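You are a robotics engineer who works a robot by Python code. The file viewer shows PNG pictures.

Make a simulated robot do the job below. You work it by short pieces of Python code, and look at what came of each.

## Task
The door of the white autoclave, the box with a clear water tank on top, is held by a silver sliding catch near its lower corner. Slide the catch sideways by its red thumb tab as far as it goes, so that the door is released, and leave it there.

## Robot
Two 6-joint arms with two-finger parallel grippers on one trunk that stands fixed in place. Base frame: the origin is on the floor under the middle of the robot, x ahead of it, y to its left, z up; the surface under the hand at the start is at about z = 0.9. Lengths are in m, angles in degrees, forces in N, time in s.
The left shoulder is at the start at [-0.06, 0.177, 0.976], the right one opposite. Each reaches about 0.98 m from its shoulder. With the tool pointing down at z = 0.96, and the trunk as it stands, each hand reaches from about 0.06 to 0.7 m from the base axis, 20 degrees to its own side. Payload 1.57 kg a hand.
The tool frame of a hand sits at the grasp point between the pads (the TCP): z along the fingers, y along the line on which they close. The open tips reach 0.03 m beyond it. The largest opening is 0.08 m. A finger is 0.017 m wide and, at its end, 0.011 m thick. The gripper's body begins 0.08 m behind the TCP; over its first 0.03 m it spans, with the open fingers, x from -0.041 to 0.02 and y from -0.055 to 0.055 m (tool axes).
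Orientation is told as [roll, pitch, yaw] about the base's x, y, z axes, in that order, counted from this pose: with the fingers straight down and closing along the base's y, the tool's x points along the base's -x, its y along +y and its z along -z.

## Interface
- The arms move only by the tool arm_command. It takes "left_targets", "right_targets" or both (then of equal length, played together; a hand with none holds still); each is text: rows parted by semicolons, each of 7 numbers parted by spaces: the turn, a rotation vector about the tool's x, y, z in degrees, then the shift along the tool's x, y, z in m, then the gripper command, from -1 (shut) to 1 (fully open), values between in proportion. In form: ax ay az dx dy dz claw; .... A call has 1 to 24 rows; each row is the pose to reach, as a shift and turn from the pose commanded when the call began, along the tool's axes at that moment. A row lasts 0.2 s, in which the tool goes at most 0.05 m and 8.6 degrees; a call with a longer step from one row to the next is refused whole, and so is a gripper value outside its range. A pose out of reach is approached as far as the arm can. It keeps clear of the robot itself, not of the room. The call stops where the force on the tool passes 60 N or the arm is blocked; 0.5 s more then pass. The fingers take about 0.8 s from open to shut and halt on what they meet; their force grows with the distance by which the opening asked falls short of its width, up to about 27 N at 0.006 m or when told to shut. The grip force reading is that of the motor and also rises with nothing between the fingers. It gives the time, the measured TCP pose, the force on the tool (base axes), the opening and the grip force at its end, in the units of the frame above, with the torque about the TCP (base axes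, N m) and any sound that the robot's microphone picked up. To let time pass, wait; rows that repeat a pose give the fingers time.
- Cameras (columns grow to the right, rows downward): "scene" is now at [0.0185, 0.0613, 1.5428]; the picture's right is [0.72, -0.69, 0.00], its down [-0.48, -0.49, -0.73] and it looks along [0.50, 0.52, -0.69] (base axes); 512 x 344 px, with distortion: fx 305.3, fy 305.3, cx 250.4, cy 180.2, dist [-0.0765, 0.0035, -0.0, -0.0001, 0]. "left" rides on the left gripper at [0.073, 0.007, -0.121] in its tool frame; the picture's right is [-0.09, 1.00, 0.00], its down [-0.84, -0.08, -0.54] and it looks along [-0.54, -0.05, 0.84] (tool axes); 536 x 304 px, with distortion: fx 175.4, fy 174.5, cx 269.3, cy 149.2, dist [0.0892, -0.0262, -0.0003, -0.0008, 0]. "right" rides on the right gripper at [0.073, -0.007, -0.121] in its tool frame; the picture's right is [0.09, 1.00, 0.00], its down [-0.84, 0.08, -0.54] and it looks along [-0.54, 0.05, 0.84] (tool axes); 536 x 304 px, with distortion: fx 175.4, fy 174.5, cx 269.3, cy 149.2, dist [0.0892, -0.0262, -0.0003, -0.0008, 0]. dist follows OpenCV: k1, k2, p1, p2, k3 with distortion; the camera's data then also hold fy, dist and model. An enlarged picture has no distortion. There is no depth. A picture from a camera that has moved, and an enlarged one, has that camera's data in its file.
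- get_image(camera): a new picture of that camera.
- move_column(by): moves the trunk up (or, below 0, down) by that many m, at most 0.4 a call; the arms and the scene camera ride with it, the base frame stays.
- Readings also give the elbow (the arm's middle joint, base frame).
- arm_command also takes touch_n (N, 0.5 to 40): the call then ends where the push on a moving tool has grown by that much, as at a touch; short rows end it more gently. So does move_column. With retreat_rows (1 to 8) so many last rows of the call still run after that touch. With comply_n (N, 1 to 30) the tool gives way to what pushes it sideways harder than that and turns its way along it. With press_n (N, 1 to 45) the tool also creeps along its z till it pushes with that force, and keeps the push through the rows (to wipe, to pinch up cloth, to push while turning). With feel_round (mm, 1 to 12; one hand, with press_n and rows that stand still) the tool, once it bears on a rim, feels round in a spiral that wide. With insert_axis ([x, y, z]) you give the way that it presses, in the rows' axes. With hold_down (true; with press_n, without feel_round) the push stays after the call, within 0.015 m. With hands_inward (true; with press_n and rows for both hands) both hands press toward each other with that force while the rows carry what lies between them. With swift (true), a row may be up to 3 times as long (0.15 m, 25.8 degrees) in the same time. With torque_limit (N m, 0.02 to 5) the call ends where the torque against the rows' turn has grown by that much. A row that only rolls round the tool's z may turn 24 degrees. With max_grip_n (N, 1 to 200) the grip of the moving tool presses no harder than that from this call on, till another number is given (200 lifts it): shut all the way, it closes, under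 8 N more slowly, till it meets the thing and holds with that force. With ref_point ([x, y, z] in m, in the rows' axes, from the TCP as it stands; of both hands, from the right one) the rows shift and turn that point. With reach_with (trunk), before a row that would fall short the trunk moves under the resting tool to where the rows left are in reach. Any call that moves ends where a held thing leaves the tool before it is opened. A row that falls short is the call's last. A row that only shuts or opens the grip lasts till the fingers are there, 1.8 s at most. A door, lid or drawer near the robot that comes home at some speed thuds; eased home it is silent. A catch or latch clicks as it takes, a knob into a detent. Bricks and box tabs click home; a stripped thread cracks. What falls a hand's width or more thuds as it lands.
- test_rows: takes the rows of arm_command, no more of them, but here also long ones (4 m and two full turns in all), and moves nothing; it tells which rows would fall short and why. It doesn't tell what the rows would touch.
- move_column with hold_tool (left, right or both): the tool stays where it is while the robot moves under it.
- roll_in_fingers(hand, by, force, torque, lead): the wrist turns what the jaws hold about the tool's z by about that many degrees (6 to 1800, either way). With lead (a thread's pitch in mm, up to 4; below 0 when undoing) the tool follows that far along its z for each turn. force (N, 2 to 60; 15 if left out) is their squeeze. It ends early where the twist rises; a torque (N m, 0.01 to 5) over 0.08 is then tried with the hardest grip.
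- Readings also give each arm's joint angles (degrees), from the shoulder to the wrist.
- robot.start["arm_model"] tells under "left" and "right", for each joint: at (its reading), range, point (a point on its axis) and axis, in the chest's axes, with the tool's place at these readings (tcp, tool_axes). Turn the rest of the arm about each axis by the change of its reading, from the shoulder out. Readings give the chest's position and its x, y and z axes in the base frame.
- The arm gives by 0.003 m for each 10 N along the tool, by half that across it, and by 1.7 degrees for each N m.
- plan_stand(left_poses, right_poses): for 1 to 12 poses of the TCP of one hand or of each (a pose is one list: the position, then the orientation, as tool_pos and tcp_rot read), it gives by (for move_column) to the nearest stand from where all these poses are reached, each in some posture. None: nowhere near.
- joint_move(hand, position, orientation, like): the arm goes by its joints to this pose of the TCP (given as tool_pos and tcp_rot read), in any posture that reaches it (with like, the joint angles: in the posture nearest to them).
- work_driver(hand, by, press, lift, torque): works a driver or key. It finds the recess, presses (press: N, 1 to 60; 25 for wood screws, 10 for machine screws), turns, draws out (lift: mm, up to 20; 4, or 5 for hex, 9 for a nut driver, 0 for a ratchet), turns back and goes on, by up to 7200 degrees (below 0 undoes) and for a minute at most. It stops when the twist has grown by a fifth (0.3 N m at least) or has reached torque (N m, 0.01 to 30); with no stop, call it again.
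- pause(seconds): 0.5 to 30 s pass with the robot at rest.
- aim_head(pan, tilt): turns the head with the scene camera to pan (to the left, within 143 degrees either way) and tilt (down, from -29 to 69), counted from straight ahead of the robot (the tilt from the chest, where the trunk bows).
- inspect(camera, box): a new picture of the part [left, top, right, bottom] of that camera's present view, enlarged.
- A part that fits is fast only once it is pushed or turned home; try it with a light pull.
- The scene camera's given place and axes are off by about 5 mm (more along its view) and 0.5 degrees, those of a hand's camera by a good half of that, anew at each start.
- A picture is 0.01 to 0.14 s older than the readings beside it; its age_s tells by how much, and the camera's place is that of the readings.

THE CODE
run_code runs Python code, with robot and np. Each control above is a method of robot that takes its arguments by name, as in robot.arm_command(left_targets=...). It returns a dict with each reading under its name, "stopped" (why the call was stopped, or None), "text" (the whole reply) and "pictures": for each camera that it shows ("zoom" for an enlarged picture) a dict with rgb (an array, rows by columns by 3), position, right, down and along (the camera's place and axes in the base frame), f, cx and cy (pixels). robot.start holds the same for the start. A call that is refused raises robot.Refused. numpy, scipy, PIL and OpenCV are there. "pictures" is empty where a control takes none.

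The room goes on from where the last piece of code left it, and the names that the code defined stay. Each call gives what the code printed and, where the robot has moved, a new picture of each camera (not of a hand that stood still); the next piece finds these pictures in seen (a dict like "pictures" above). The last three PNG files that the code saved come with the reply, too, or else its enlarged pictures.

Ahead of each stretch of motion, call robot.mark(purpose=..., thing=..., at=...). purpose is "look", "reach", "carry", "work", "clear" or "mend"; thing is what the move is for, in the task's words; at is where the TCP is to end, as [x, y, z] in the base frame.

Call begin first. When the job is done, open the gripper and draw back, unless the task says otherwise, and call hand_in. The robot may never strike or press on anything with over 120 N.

Request:
begin()

```text
The code runs in /workdir/runs/start0.
t: 0.0
left_tool_pos: [0.0534, 0.5163, 1.2189]
left_tcp_rot: [0.0, 0.1, -0.1]
left_contact_force: [-0.2, -0.6, -0.4]
left_torque: [0.02, 0.01, -0.02]
left_grip_width: 0.0801
left_finger_force: 0.1
left_joint angles: [83.2, -7.6, 0.0, 65.2, 8.8, 88.9, -83.3]
left_elbow: [-0.0131, 0.1325, 1.313]
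right_tool_pos: [0.4127, 0.0365, 1.2457]
right_tcp_rot: [0.0, 0.0, 0.0]
right_contact_force: [-0.3, 0.0, 0.5]
right_torque: [0.01, -0.02, -0.01]
right_grip_width: 0.08
right_finger_force: 0.0
right_joint angles: [-28.6, 25.0, 0.0, 39.1, -4.3, 82.2, 28.9]
right_elbow: [0.1144, -0.1087, 1.2655]
trunk travel left (down, up): [-0.26, 0.068]
chest position: [-0.0903, 0.0002, 0.9812]
chest axes: [[0.9881, 0.0, -0.154], [0.0, 1.0, 0.0], [0.154, 0.0, 0.9881]]
head pan, tilt: [46.0, 43.4]
at 0 s; pictures: scene, right, left
```

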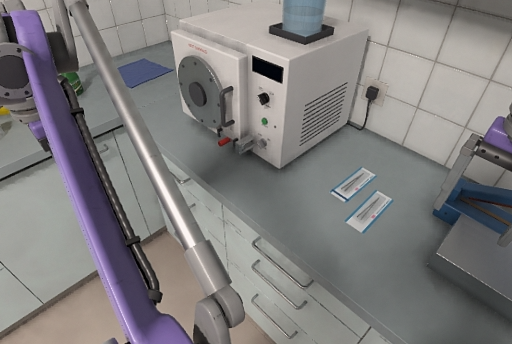

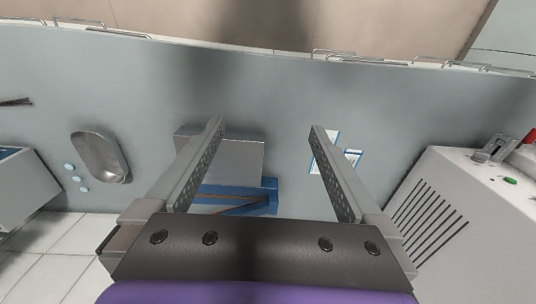

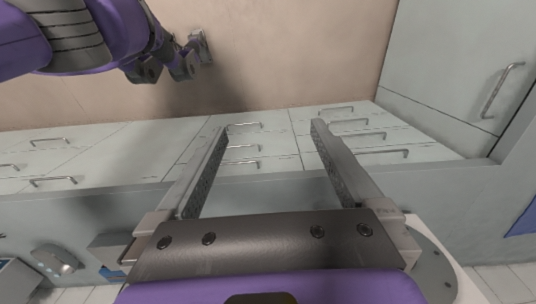

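```python
from PIL import Image
import cv2
print(robot.start.keys())
for k,p in robot.start['pictures'].items():
    print(k,{a:b for a,b in p.items() if a!='rgb'})
z1=robot.inspect(camera='scene',box=[200,100,290,170])
z2=robot.inspect(camera='scene',box=[160,0,400,180])
z3=robot.inspect(camera='right',box=[450,110,536,190])
for i,z in enumerate([z1,z2,z3]):
    p=z['pictures']['zoom']
    print(z['text'],{a:b for a,b in p.items() if a!='rgb'},p['rgb'].shape)
    Image.fromarray(p['rgb']).save(f'z{i}.png')
print(robot.start['arm_model'])
```

```text
dict_keys(['stopped', 'text', 't', 'left_tool_pos', 'left_tcp_rot', 'left_contact_force', 'left_torque', 'left_grip_width', 'left_finger_force', 'left_joint angles', 'left_elbow', 'right_tool_pos', 'right_tcp_rot', 'right_contact_force', 'right_torque', 'right_grip_width', 'right_finger_force', 'right_joint angles', 'right_elbow', 'trunk travel left (down, up)', 'chest position', 'chest axes', 'head pan, tilt', 'pictures', 'arm_model'])
scene {'position': array([0.0185, 0.0613, 1.5428]), 'right': array([ 0.7195, -0.6944,  0.    ]), 'down': array([-0.4771, -0.4944, -0.7266]), 'along': array([ 0.5046,  0.5228, -0.687 ]), 'f': 305.3, 'cx': 250.4, 'cy': 180.2, 'fy': 305.3, 'dist': array([-0.0765,  0.0035, -0.    , -0.0001,  0.    ]), 'model': 'radial', 'age_s': 0.03}
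right {'position': array([0.3393, 0.0286, 1.3648]), 'right': array([-0.0929,  0.9957,  0.    ]), 'down': array([0.8365, 0.078 , 0.5423]), 'along': array([ 0.5399,  0.0504, -0.8402]), 'f': 175.4, 'cx': 269.3, 'cy': 149.2, 'fy': 174.5, 'dist': array([ 0.0892, -0.0262, -0.0003, -0.0008,  0.    ]), 'model': 'radial', 'age_s': 0.024}
left {'position': array([-0.02  ,  0.5233,  1.3396]), 'right': array([9.210e-02, 9.958e-01, 6.000e-04]), 'down': array([ 0.8368, -0.0778,  0.5419]), 'along': array([ 0.5395, -0.0494, -0.8405]), 'f': 175.4, 'cx': 269.3, 'cy': 149.2, 'fy': 174.5, 'dist': array([ 0.0892, -0.0262, -0.0003, -0.0008,  0.    ]), 'model': 'radial', 'age_s': 0.022}
4.89 times; it has an f, cx and cy of its own {'position': array([0.0185, 0.0613, 1.5428]), 'right': array([ 0.7195, -0.6944,  0.    ]), 'down': array([-0.4771, -0.4944, -0.7266]), 'along': array([ 0.5046,  0.5228, -0.687 ]), 'f': 1494.2, 'cx': 282.5, 'cy': 395.6, 'age_s': 0.03} (346, 512, 3)
1.83 times; it has an f, cx and cy of its own {'position': array([0.0185, 0.0613, 1.5428]), 'right': array([ 0.7195, -0.6944,  0.    ]), 'down': array([-0.4771, -0.4944, -0.7266]), 'along': array([ 0.5046,  0.5228, -0.687 ]), 'f': 557.6, 'cx': 197.9, 'cy': 345.8, 'age_s': 0.03} (346, 512, 3)
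4.04 times; it has an f, cx and cy of its own {'position': array([0.3393, 0.0286, 1.3648]), 'right': array([-0.0929,  0.9957,  0.    ]), 'down': array([0.8365, 0.078 , 0.5423]), 'along': array([ 0.5399,  0.0504, -0.8402]), 'f': 708.9, 'cx': -538.3, 'cy': 149.9, 'age_s': 0.024} (306, 536, 3)
{'left': {'at': [83.18, -7.57, 0.0, 65.15, 8.78, 88.91, -83.25], 'range': [[-129.0, 129.0], [-52.0, 84.0], [0.0, 0.0], [28.0, 167.0], [-164.0, 164.0], [-115.0, 115.0], [-172.0, 172.0]], 'point': [[0.03, 0.1766, -0.1619], [0.03, 0.1766, 0.0], [0.0284, 0.1631, 0.1021], [0.0246, 0.1316, 0.3402], [0.0588, 0.4171, 0.4733], [0.0706, 0.5164, 0.4733], [0.0806, 0.5164, 0.4091]], 'axis': [[0.0, 0.0, 1.0], [0.0, 0.0, 0.0], [0.0, 0.0, 0.0], [0.0, 0.0, 0.0], [-0.1187, -0.9929, 0.0], [-0.9813, 0.1173, -0.1526], [-0.1538, -0.0008, 0.9881]], 'slides': [False, False, False, False, False, False, False], 'tcp': [0.1045, 0.5166, 0.2559], 'tool_axes': [[-0.9881, -0.0002, -0.1538], [-0.0003, 1.0, 0.0008], [0.1538, 0.0008, -0.9881]]}, 'right': {'at': [-28.58, 25.01, 0.0, 39.1, -4.27, 82.21, 28.87], 'range': [[-129.0, 129.0], [-52.0, 84.0], [0.0, 0.0], [28.0, 167.0], [-164.0, 164.0], [-115.0, 115.0], [-172.0, 172.0]], 'point': [[0.03, -0.1766, -0.1619], [0.03, -0.1766, 0.0], [0.0682, -0.1557, 0.0933], [0.1574, -0.1071, 0.311], [0.3329, -0.0115, 0.5568], [0.4207, 0.0363, 0.5568], [0.4307, 0.0363, 0.4926]], 'axis': [[0.0, 0.0, -1.0], [0.0, 0.0, 0.0], [0.0, 0.0, 0.0], [0.0, 0.0, 0.0], [0.8781, 0.4784, 0.0], [-0.4771, 0.8757, -0.0744], [0.1544, 0.0001, -0.988]], 'slides': [False, False, False, False, False, False, False], 'tcp': [0.4547, 0.0363, 0.3395], 'tool_axes': [[-0.988, 0.0, -0.1544], [0.0, 1.0, 0.0001], [0.1544, 0.0001, -0.988]]}}
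at 0 s; pictures: z0.png, z1.png, z2.png
```

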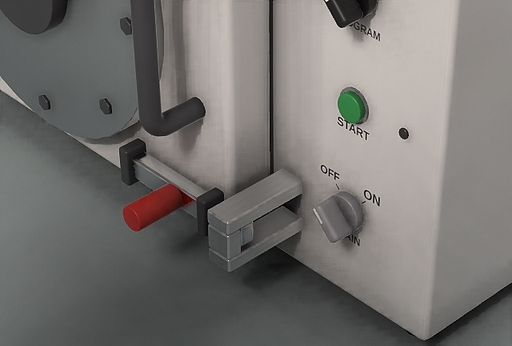

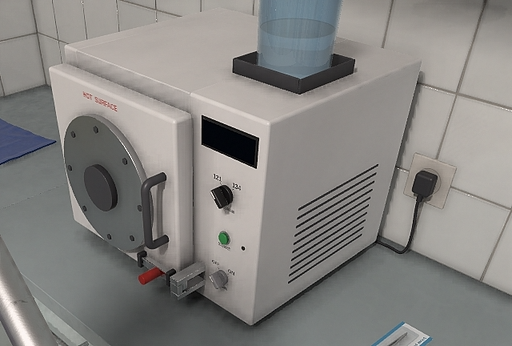

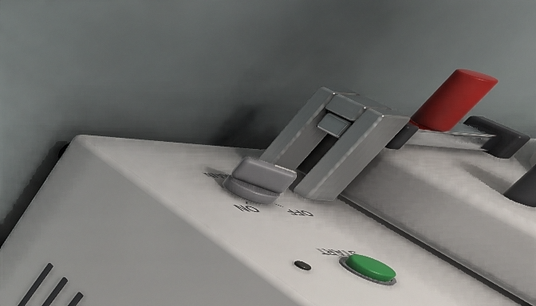

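```python
def zoom(cam,box,name,s=2):
    p=robot.inspect(camera=cam,box=box)['pictures']['zoom']
    im=Image.fromarray(p['rgb']); im.resize((im.width*s,im.height*s),Image.BICUBIC).save(name)
    p=dict(p); p['s']=s
    return p
A=zoom('scene',[208,118,268,162],'a.png')
B=zoom('right',[466,118,536,170],'b.png')
for p in (A,B): print({a:b for a,b in p.items() if a!='rgb'})
Z1=z1['pictures']['zoom'];Z2=z2['pictures']['zoom'];Z3=z3['pictures']['zoom']
def ray(p,u,v):
    s=p.get('s',1)
    u=(u+.5)/s-.5;v=(v+.5)/s-.5
    if 'dist' in p:
        K=np.array([[p['f'],0,p['cx']],[0,p['fy'],p['cy']],[0,0,1.]])
        x,y=cv2.undistortPoints(np.array([[[u,v]]],float),K,np.array(p['dist']))[0,0]
    else: x=(u-p['cx'])/p['f'];y=(v-p['cy'])/p['f']
    d=p['along']+x*p['right']+y*p['down']
    return np.array(p['position']),d/np.linalg.norm(d)
def tri(*rs):
    M=sum(np.eye(3)-np.outer(d,d) for o,d in rs);b=sum((np.eye(3)-np.outer(d,d))@o for o,d in rs)
    X=np.linalg.solve(M,b)
    return X.round(4),[round(float(np.linalg.norm(np.cross(X-o,d))),4) for o,d in rs]
def onz(r,z):
    o,d=r;return o+d*(z-o[2])/d[2]
print('tip',tri(ray(Z1,132,218),ray(Z3,476,76)))
print('green',tri(ray(Z1,349,106),ray(Z3,372,266)))
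print('led',tri(ray(Z1,404,133),ray(Z3,302,265)))
print('corner',tri(ray(Z1,424,341),ray(Z3,78,136)))
```

```text
{'position': array([0.0185, 0.0613, 1.5428]), 'right': array([ 0.7195, -0.6944,  0.    ]), 'down': array([-0.4771, -0.4944, -0.7266]), 'along': array([ 0.5046,  0.5228, -0.687 ]), 'f': 2382.6, 'cx': 353.2, 'cy': 487.8, 'age_s': 0.03, 's': 2}
{'position': array([0.3393, 0.0286, 1.3648]), 'right': array([-0.0929,  0.9957,  0.    ]), 'down': array([0.8365, 0.078 , 0.5423]), 'along': array([ 0.5399,  0.0504, -0.8402]), 'f': 1095.4, 'cx': -1087.2, 'cy': 183.2, 'age_s': 0.024, 's': 2}
tip (array([0.4823, 0.6801, 0.9693]), [0.0026, 0.0026])
green (array([0.5674, 0.5746, 1.0622]), [0.0032, 0.0032])
led (array([0.5698, 0.533 , 1.0626]), [0.0029, 0.0029])
corner (array([0.5706, 0.5055, 0.923 ]), [0.0016, 0.0016])
at 0 s; pictures: a.png, b.png
```

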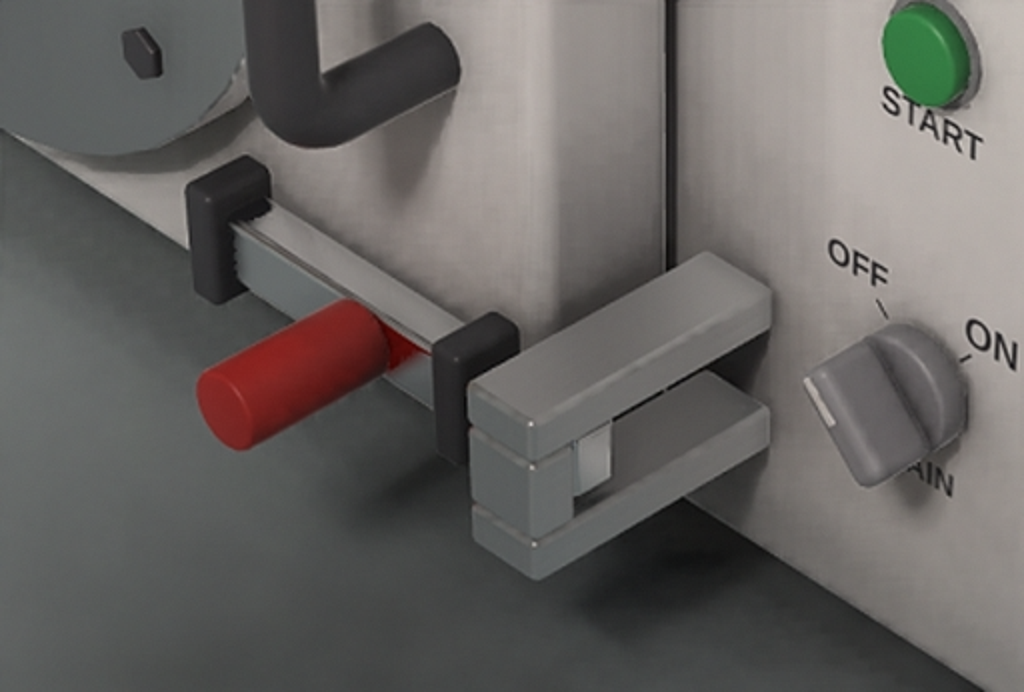

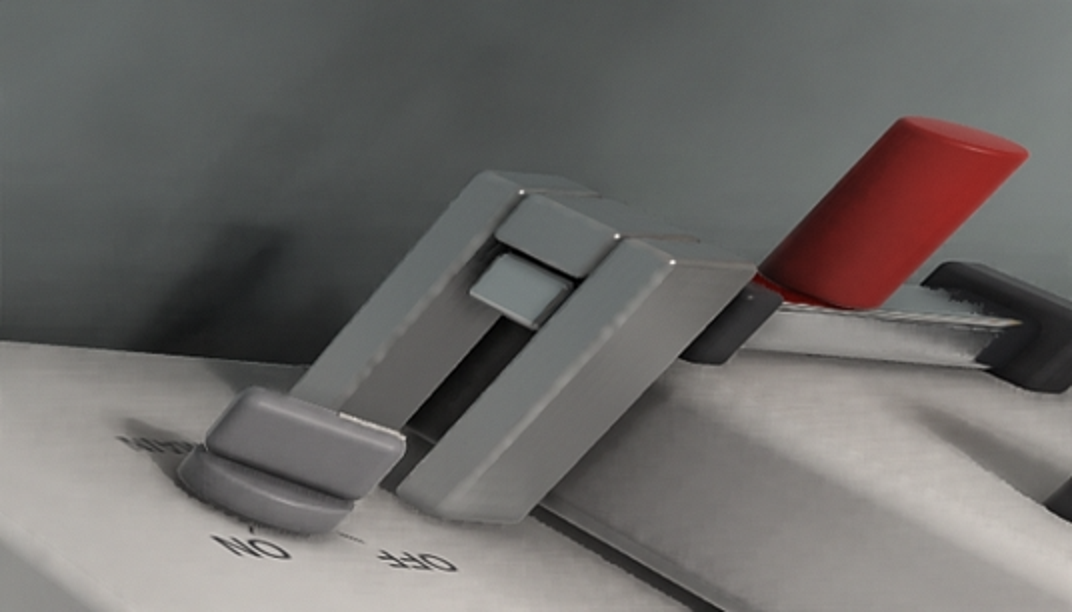

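```python
pts={'tip':((223,409),(964,137)),'keep_top_near':((531,424),(672,263)),'keep_top_far':((469,383),(757,266)),'k2':((533,466),(617,237)),'k3':((535,545),(522,192)),'keep_bot':((536,580),(485,172)),'keep_back_near':((772,291),(435,517)),'keep_back_far':((709,252),(522,522)),'knobmark':((808,381),(403,437))}
P={}
for k,(a,b) in pts.items():
    P[k]=tri(ray(A,*a),ray(B,*b));print(k,P[k])
def hdir(p,a,b,z):
    a=onz(ray(p,*a),z);b=onz(ray(p,*b),z);d=b-a
    print(a.round(3),b.round(3),np.degrees(np.arctan2(d[1],d[0])).round(1))
hdir(A,(985,690),(700,507),.92)
hdir(A,(462,320),(275,202),.976)
hdir(Z2,(271,123),(64,45),1.2)
hdir(Z2,(271,123),(421,60),1.2)
hdir(Z2,(178,122),(50,68),1.19)
hdir(A,(531,424),(772,291),.99)
def onx(r,x):
    o,d=r;return (o+d*(x-o[0])/d[0]).round(4)
print('top corner',onx(ray(Z2,271,123),.571))
print('guideL',onz(ray(A,210,198),.985),onz(ray(A,186,184),.985),onz(ray(A,270,170),.985))
print('guideR',onz(ray(A,458,358),.985),onz(ray(A,433,343),.985),onz(ray(A,518,328),.985))
print('tab base',onz(ray(A,365,338),.9693))
print('handle base',onx(ray(A,437,55),.533))
h=onx(ray(A,437,55),.533);print('handle elbow',onz(ray(A,295,120),h[2]))
print('counter edge',onz(ray(robot.start['pictures']['scene'],300,270),.9),onz(ray(robot.start['pictures']['scene'],190,172),.9))
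```

```text
tip (array([0.4821, 0.6811, 0.9689]), [0.0027, 0.0027])
keep_top_near (array([0.5065, 0.6159, 0.9879]), [0.0025, 0.0025])
keep_top_far (array([0.5056, 0.6327, 0.9887]), [0.0029, 0.0029])
k2 (array([0.5063, 0.6155, 0.978 ]), [0.0026, 0.0026])
k3 (array([0.5059, 0.6151, 0.9592]), [0.0024, 0.0024])
keep_bot (array([0.505 , 0.6141, 0.9517]), [0.0023, 0.0023])
keep_back_near (array([0.5696, 0.6141, 0.9888]), [0.0026, 0.0026])
keep_back_far (array([0.5679, 0.6303, 0.9909]), [0.0026, 0.0026])
knobmark (array([0.5464, 0.5807, 0.9963]), [0.0025, 0.0025])
[0.575 0.557 0.92 ] [0.576 0.641 0.92 ] 89.8
[0.533 0.666 0.976] [0.533 0.725 0.976] 90.1
[0.701 0.605 1.2  ] [0.703 1.172 1.2  ] 89.8
[0.701 0.605 1.2  ] [1.149 0.604 1.2  ] -0.1
[0.617 0.727 1.19 ] [0.617 1.096 1.19 ] 89.9
[0.508 0.617 0.99 ] [0.572 0.616 0.99 ] -0.8
top corner [0.571  0.5017 1.2652]
guideL [0.51655314 0.72468654 0.985     ] [0.51624184 0.73206387 0.985     ] [0.53205346 0.72393431 0.985     ]
guideR [0.51621671 0.64775255 0.985     ] [0.51599745 0.65493595 0.985     ] [0.53152765 0.64697354 0.985     ]
tab base [0.52116305 0.68257511 0.9693    ]
handle base [0.533  0.6698 1.0371]
handle elbow [0.498445   0.67167686 1.0371    ]
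counter edge [0.36101823 0.2480764  0.9       ] [0.37935584 0.71034725 0.9       ]
at 0 s; pictures: none, as the robot has not moved
```

```python
from scipy.spatial.transform import Rotation as Rot
R0=np.diag([-1.,1,-1])
def RR(rpy): return Rot.from_euler('xyz',rpy,degrees=True).as_matrix()@R0
def rows(p0,Ra,poses):
    out=[]
    for p,R,g in poses:
        rv=Rot.from_matrix(Ra.T@R).as_rotvec(degrees=True);d=Ra.T@(np.array(p)-p0)
        out.append(' '.join(f'{v:.5f}' for v in [*rv,*d,g]))
    return '; '.join(out)
p0=np.array(robot.start['left_tool_pos']);Ra=RR(robot.start['left_tcp_rot'])
Rw=RR([0,-55,0]);zt=Rw[:,2]
work=np.array([0.478,0.653,0.980]);pre=work-0.06*zt
c=pre-0.12*zt
rv=Rot.from_matrix(Ra.T@Rw).as_rotvec()
poses=[];N=16
for i in range(1,N+1):
    t=i/N;s=t*t*(3-2*t)
    poses.append(((1-s)**2*p0+2*s*(1-s)*c+s*s*pre,Ra@Rot.from_rotvec(rv*s).as_matrix(),max(-1,1-3*t)))
print(pre,np.linalg.norm(np.diff([p0]+[p[0] for p in poses],axis=0),axis=1).round(3))
T=rows(p0,Ra,poses)
print(robot.test_rows(left_targets=rows(p0,Ra,poses+[(work,Rw,-1),(work+[0,.05,0],Rw,-1)]))['text'])
```

```text
[0.42885088 0.653      1.01441459] [0.008 0.021 0.032 0.04  0.044 0.046 0.046 0.044 0.04  0.035 0.03  0.024
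 0.018 0.013 0.008 0.003]
every row is in reach
at 0 s; pictures: scene
```

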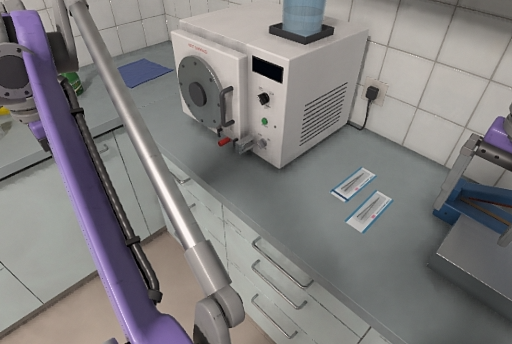

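```python
robot.mark(purpose='reach',thing='red thumb tab of the sliding catch',at=pre.tolist())
r=robot.arm_command(left_targets=T)
print(r['text'])
```

```text
t: 3.6
left_tool_pos: [0.4274, 0.6528, 1.0126]
left_tcp_rot: [-0.2, -55.1, 0.4]
left_contact_force: [0.4, 1.0, 0.1]
left_torque: [-0.05, 0.02, 0.02]
left_grip_width: 0.0
left_finger_force: 21.7
left_joint angles: [59.7, 26.2, 0.0, 108.3, 60.5, 63.0, -75.4]
left_elbow: [0.0613, 0.3091, 1.2678]
right_tool_pos: [0.4128, 0.0366, 1.2457]
right_tcp_rot: [0.0, 0.0, 0.0]
right_contact_force: [0.3, -0.6, 0.7]
right_torque: [-0.01, 0.02, -0.01]
right_grip_width: 0.08
right_finger_force: 0.1
right_joint angles: [-28.6, 25.0, 0.0, 39.1, -4.3, 82.2, 28.9]
right_elbow: [0.1144, -0.1087, 1.2655]
left joints allow a turn about the tool's z of: [90.0, -240.0]
trunk travel left (down, up): [-0.26, 0.068]
chest position: [-0.0903, 0.0003, 0.9812]
chest axes: [[0.9881, 0.0, -0.154], [0.0, 1.0, -0.0001], [0.154, 0.0001, 0.9881]]
head pan, tilt: [46.0, 43.4]
at 4 s; pictures: scene, left
```

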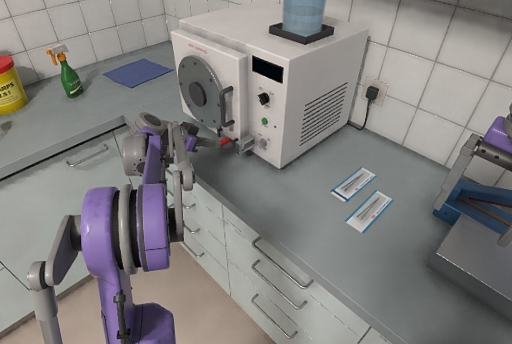

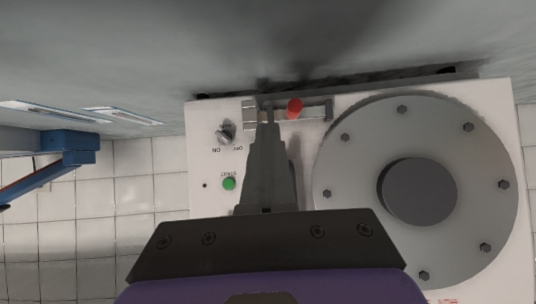

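```python
C=zoom('left',[232,80,342,142],'c.png')
D=zoom('scene',[190,110,270,165],'d.png')
for p in (C,D): print({a:b for a,b in p.items() if a!='rgb'})
```

```text
{'position': array([0.2863, 0.6608, 1.024 ]), 'right': array([0.0498, 0.9959, 0.075 ]), 'down': array([ 0.0357, -0.0769,  0.9964]), 'along': array([ 0.9981, -0.0469, -0.0393]), 'f': 863.7, 'cx': 182.6, 'cy': 339.4, 'age_s': 0.038, 's': 2}
{'position': array([0.0185, 0.0614, 1.5428]), 'right': array([ 0.7195, -0.6944,  0.    ]), 'down': array([-0.4771, -0.4944, -0.7266]), 'along': array([ 0.5046,  0.5228, -0.6871]), 'f': 1899.8, 'cx': 383.8, 'cy': 439.8, 'age_s': 0.047, 's': 2}
at 4 s; pictures: c.png, d.png
```

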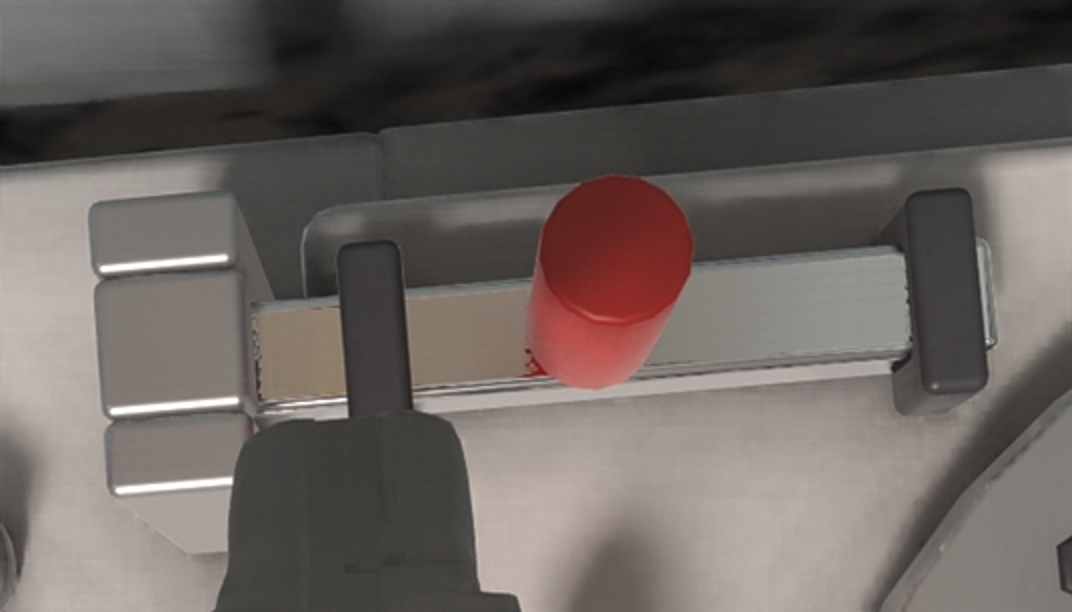

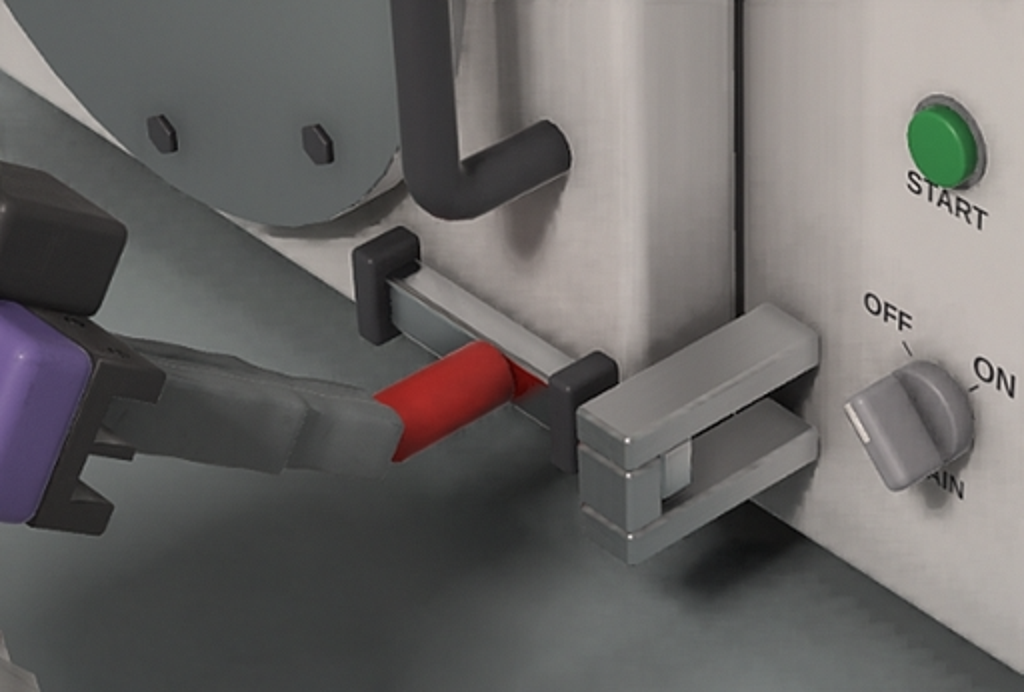

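```python
print('tip',tri(ray(A,223,409),ray(C,616,248)),tri(ray(B,964,137),ray(C,616,248)))
print('keep near',tri(ray(A,531,424),ray(C,113,491)),tri(ray(B,672,263),ray(C,113,491)))
print('guideL',tri(ray(A,210,198),ray(C,926,391)))
print('finger lower corner',tri(ray(D,395,470),ray(C,250,428)))
print('expected tip',np.array(r['left_tool_pos'])+.03*zt)
for n,uv in dict(tabL=(527,320),tabR=(660,315),g1=(342,330),g1b=(408,325),g2=(914,290),g2b=(980,288),end=(994,290)).items(): print(n,onx(ray(C,*uv),.519))
print('keeper',onx(ray(C,97,345),.506),onx(ray(C,244,335),.506))
```

```text
tip (array([0.485 , 0.6842, 0.9689]), [0.0002, 0.0002]) (array([0.4816, 0.6827, 0.9677]), [0.0022, 0.0022])
keep near (array([0.5095, 0.619 , 0.9879]), [0.0002, 0.0002]) (array([0.5066, 0.6184, 0.9864]), [0.0024, 0.0024])
guideL (array([0.5188, 0.7276, 0.9823]), [0.0002, 0.0002])
finger lower corner (array([0.4573, 0.6435, 0.9919]), [0.0007, 0.0007])
expected tip [0.45197456 0.6528     0.99539271]
tabL [0.519  0.6753 0.968 ]
tabR [0.519  0.6932 0.9689]
g1 [0.519  0.6502 0.9672]
g1b [0.519  0.6592 0.9673]
g2 [0.519  0.7271 0.9685]
g2b [0.519  0.7358 0.969 ]
end [0.519  0.7376 0.9694]
keeper [0.506  0.619  0.9695] [0.506  0.6382 0.9699]
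at 4 s; pictures: none, as the robot has not moved
```

```python
work=np.array([0.479,0.657,0.982])
def brief(r): print({k:r[k] for k in ['stopped','t','left_tool_pos','left_tcp_rot','left_contact_force','left_torque']},[l for l in r['text'].split('\n') if 'sound' in l.lower() or 'click' in l.lower()])
robot.mark(purpose='reach',thing='red thumb tab of the sliding catch',at=work.tolist())
r=robot.arm_command(left_targets=rows(pre,Rw,[(pre+(work-pre)*s,Rw,-1) for s in (.2,.5,.75,.92,1)]))
brief(r)
if r['stopped'] is None and np.linalg.norm(r['left_contact_force'])<3:
    robot.mark(purpose='work',thing='red thumb tab of the sliding catch',at=[0.479,0.698,0.982])
    r=robot.arm_command(left_targets=rows(work,Rw,[(work+[0,.003*i,0],Rw,-1) for i in range(1,17)]),touch_n=14)
    print(r['text'])
C2=zoom('left',[190,70,370,172],'c.png')
D2=zoom('scene',[190,110,270,165],'d.png')
```

```text
{'stopped': None, 't': 4.9, 'left_tool_pos': [0.4796, 0.6583, 0.9824], 'left_tcp_rot': [-0.3, -55.0, 0.3], 'left_contact_force': [-0.5, 1.2, 0.0], 'left_torque': [-0.02, -0.02, 0.01]} []
t: 8.5
left_tool_pos: [0.4786, 0.7017, 0.982]
left_tcp_rot: [-0.9, -54.9, 0.4]
left_contact_force: [-1.5, -12.0, -2.8]
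left_torque: [-0.23, 0.05, -0.12]
left_grip_width: 0.0
left_finger_force: 20.8
left_joint angles: [57.6, 39.4, 0.0, 104.5, 59.9, 61.9, -74.1]
left_elbow: [0.0983, 0.3624, 1.2181]
right_tool_pos: [0.4118, 0.0344, 1.2453]
right_tcp_rot: [0.1, 0.0, 0.0]
right_contact_force: [0.6, 0.1, -0.5]
right_torque: [-0.02, -0.02, 0.0]
right_grip_width: 0.08
right_finger_force: 0.1
right_joint angles: [-28.6, 25.0, 0.0, 39.1, -4.3, 82.2, 28.9]
right_elbow: [0.1144, -0.1087, 1.2655]
left joints allow a turn about the tool's z of: [90.0, -240.0]
trunk travel left (down, up): [-0.26, 0.068]
chest position: [-0.0894, -0.0002, 0.9806]
chest axes: [[0.9881, 0.0001, -0.1539], [0.0, 1.0, 0.0011], [0.1539, -0.001, 0.9881]]
head pan, tilt: [46.0, 43.4]
at 8 s; pictures: scene, left, c.png, d.png
```

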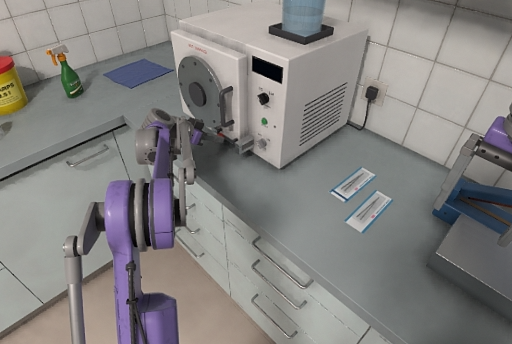

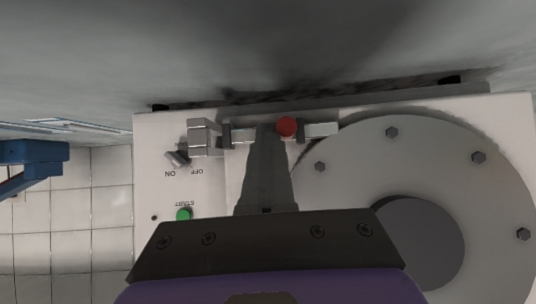

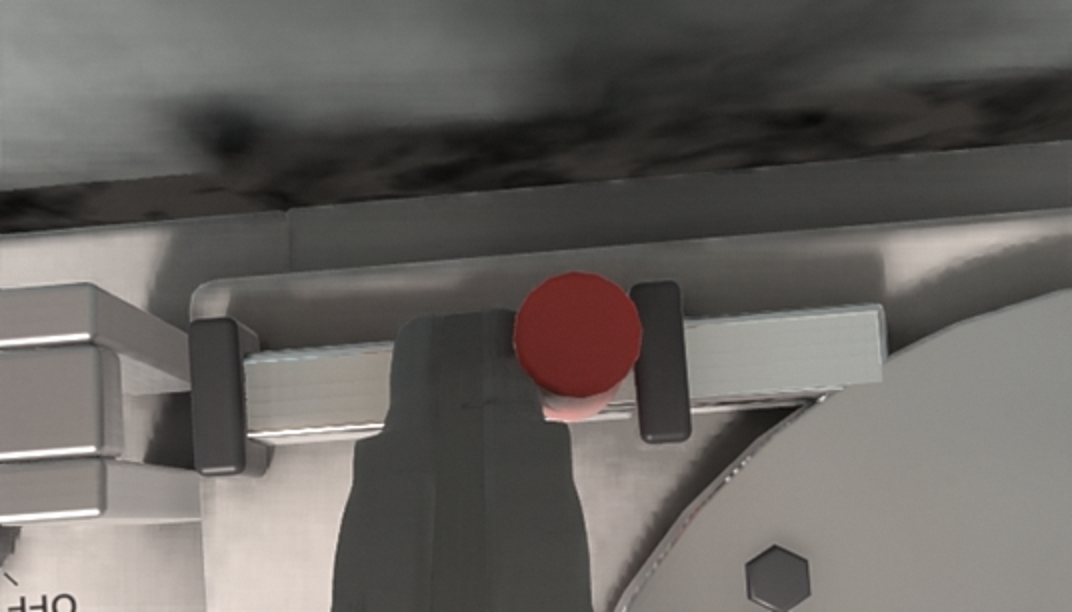

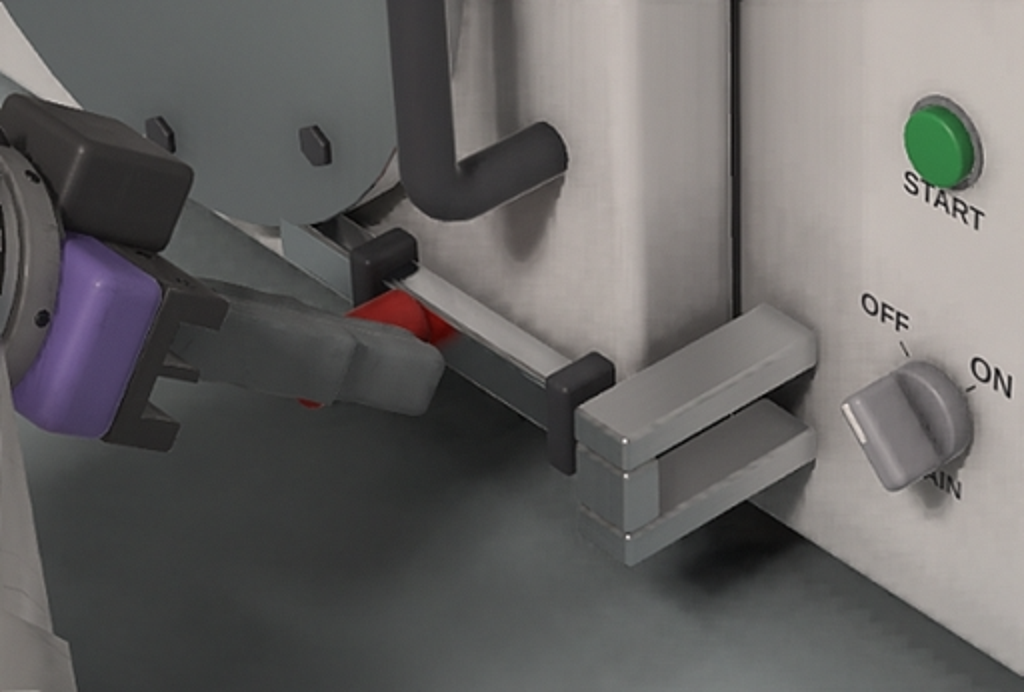

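```python
print(r['stopped'])
for n,uv in dict(g1=(191,395),g1b=(242,392),g2=(637,360),g2b=(688,356),end=(886,340)).items(): print(n,onx(ray(C2,*uv),.519))
print('tab',onx(ray(C2,578,335),.484),onx(ray(C,616,248),.484))
C3=zoom('left',[262,108,330,152],'c.png')
```

```text
None
g1 [0.519  0.6503 0.9661]
g1b [0.519  0.6594 0.9662]
g2 [0.519  0.7277 0.9657]
g2b [0.519  0.7363 0.9657]
end [0.519  0.7693 0.9654]
tab [0.484  0.7163 0.9665] [0.484  0.6839 0.969 ]
at 8 s; pictures: c.png
```

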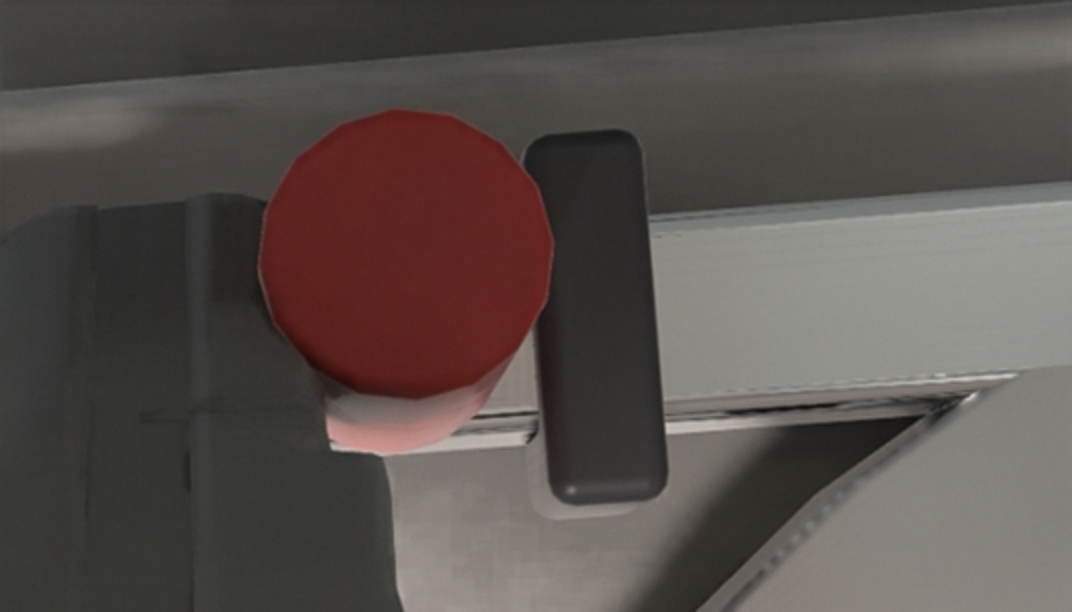

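```python
cur=work+[0,.048,0]
robot.mark(purpose='work',thing='red thumb tab of the sliding catch',at=[0.479,0.704,0.982])
r=robot.arm_command(left_targets=rows(cur,Rw,[(cur+[0,.0013*i,0],Rw,-1) for i in range(1,4)]),touch_n=6)
brief(r)
C2=zoom('left',[190,70,370,172],'c.png')
C4=zoom('left',[262,108,330,152],'d.png')
```

```text
{'stopped': "stopped in row 3 (left hand): the force on the tool changed by as much as was asked; the commanded pose now lies on the row's line, as far along as the tool got", 't': 9.8, 'left_tool_pos': [0.4788, 0.7004, 0.9821], 'left_tcp_rot': [-1.4, -55.0, 0.6], 'left_contact_force': [-1.6, -9.7, 0.6], 'left_torque': [-0.14, 0.01, -0.07]} []
at 10 s; pictures: scene, c.png, d.png
```

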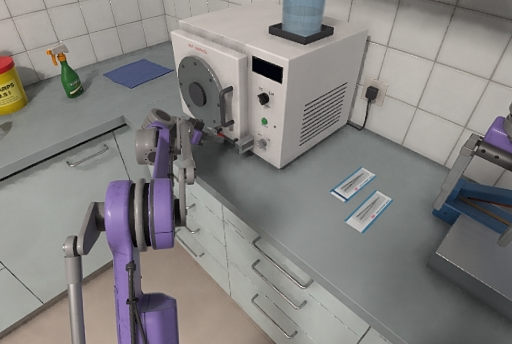

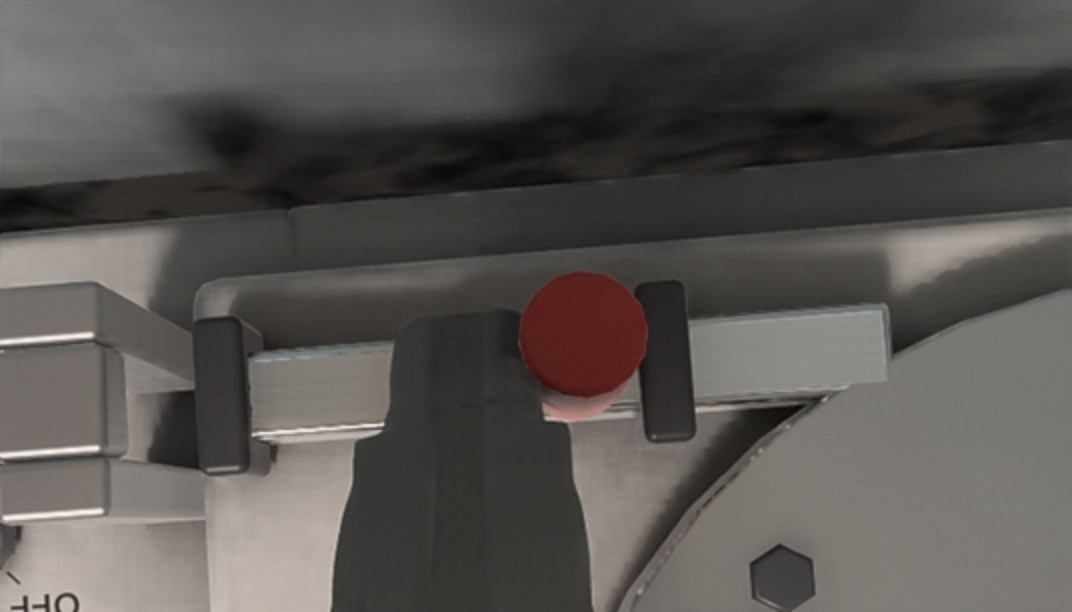

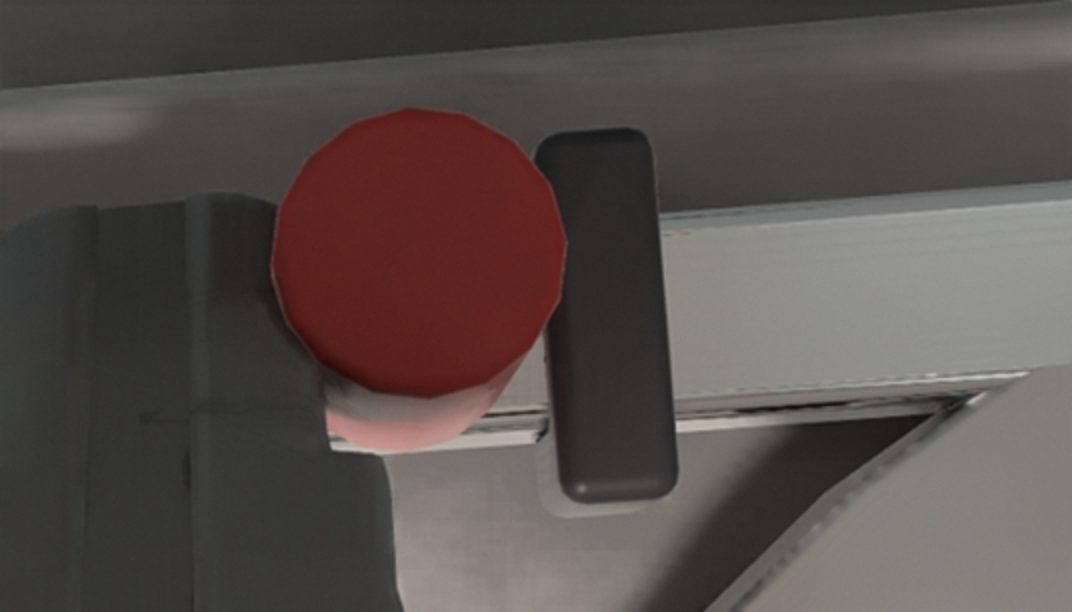

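```python
cur=np.array(r['left_tool_pos'])
way=[(-.008,.001,-1),(-.014,.012,-1),(-.017,.035,-1),(-.019,.065,-1),(-.02,.097,-.4),(-.02,.125,.2),(-.02,.143,.8),(-.02,.15,1)]
poses=[(cur+[0,dy,0]-b*zt,Rw,g) for dy,b,g in way]
robot.mark(purpose='clear',thing='red thumb tab of the sliding catch',at=poses[-1][0].tolist())
r=robot.arm_command(left_targets=rows(cur,Rw,poses))
brief(r);print(r['left_grip_width'])
C5=zoom('left',[215,55,325,120],'c.png')
D5=zoom('scene',[190,110,270,165],'d.png')
```

```text
{'stopped': None, 't': 11.9, 'left_tool_pos': [0.3538, 0.6845, 1.0676], 'left_tcp_rot': [0.0, -55.0, 0.2], 'left_contact_force': [0.6, 0.0, -0.7], 'left_torque': [0.01, 0.01, 0.03]} []
0.0797
at 12 s; pictures: scene, left, c.png, d.png
```

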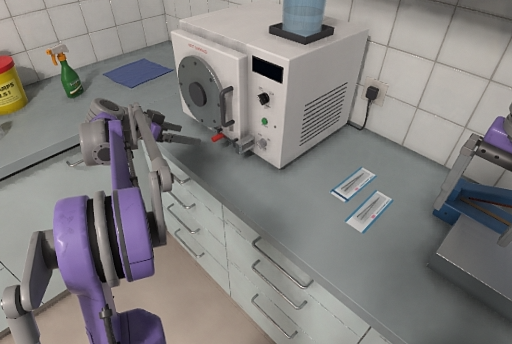

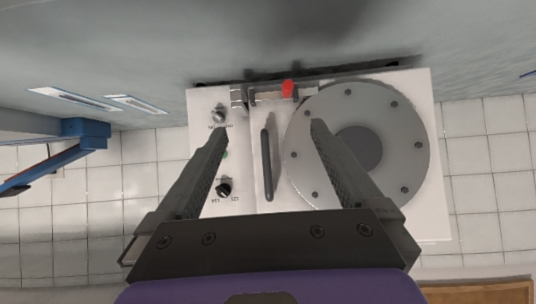

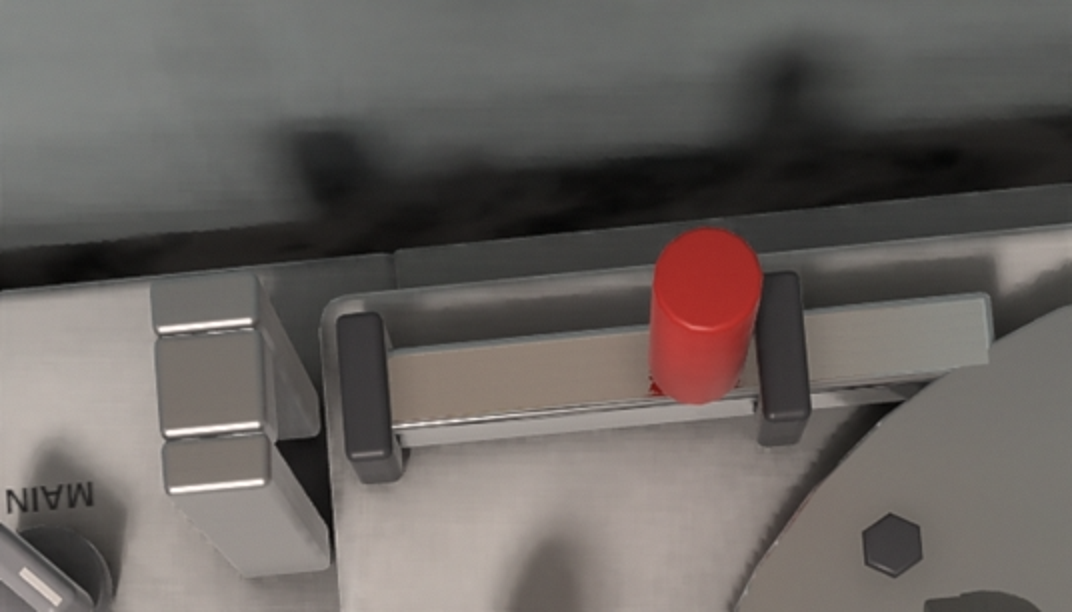

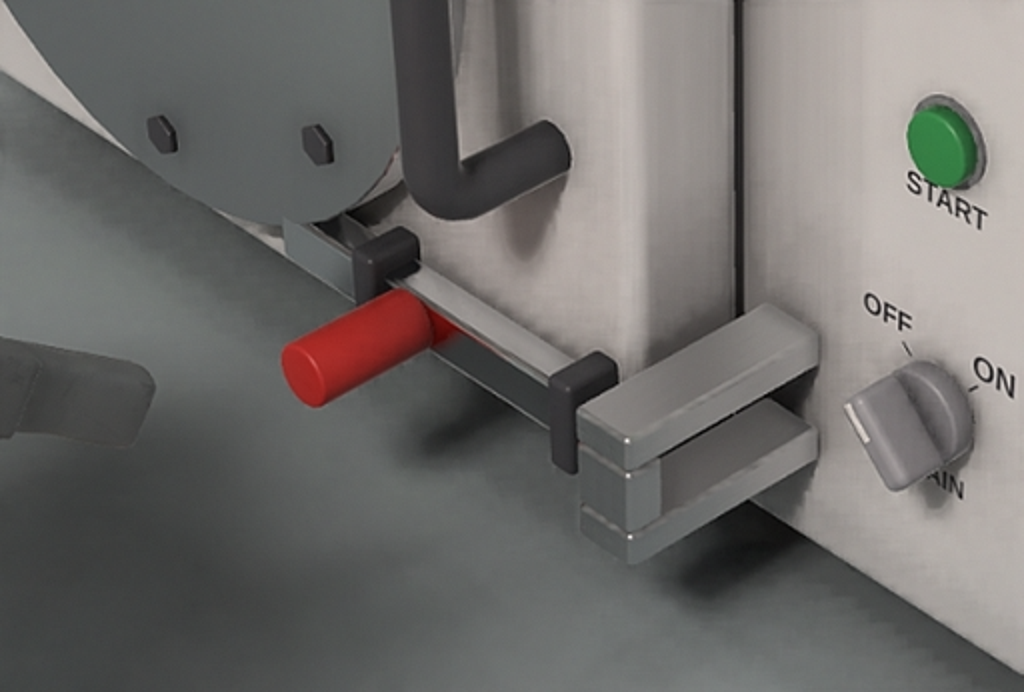

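Request:
hand_in()

```text
Handed in.
```

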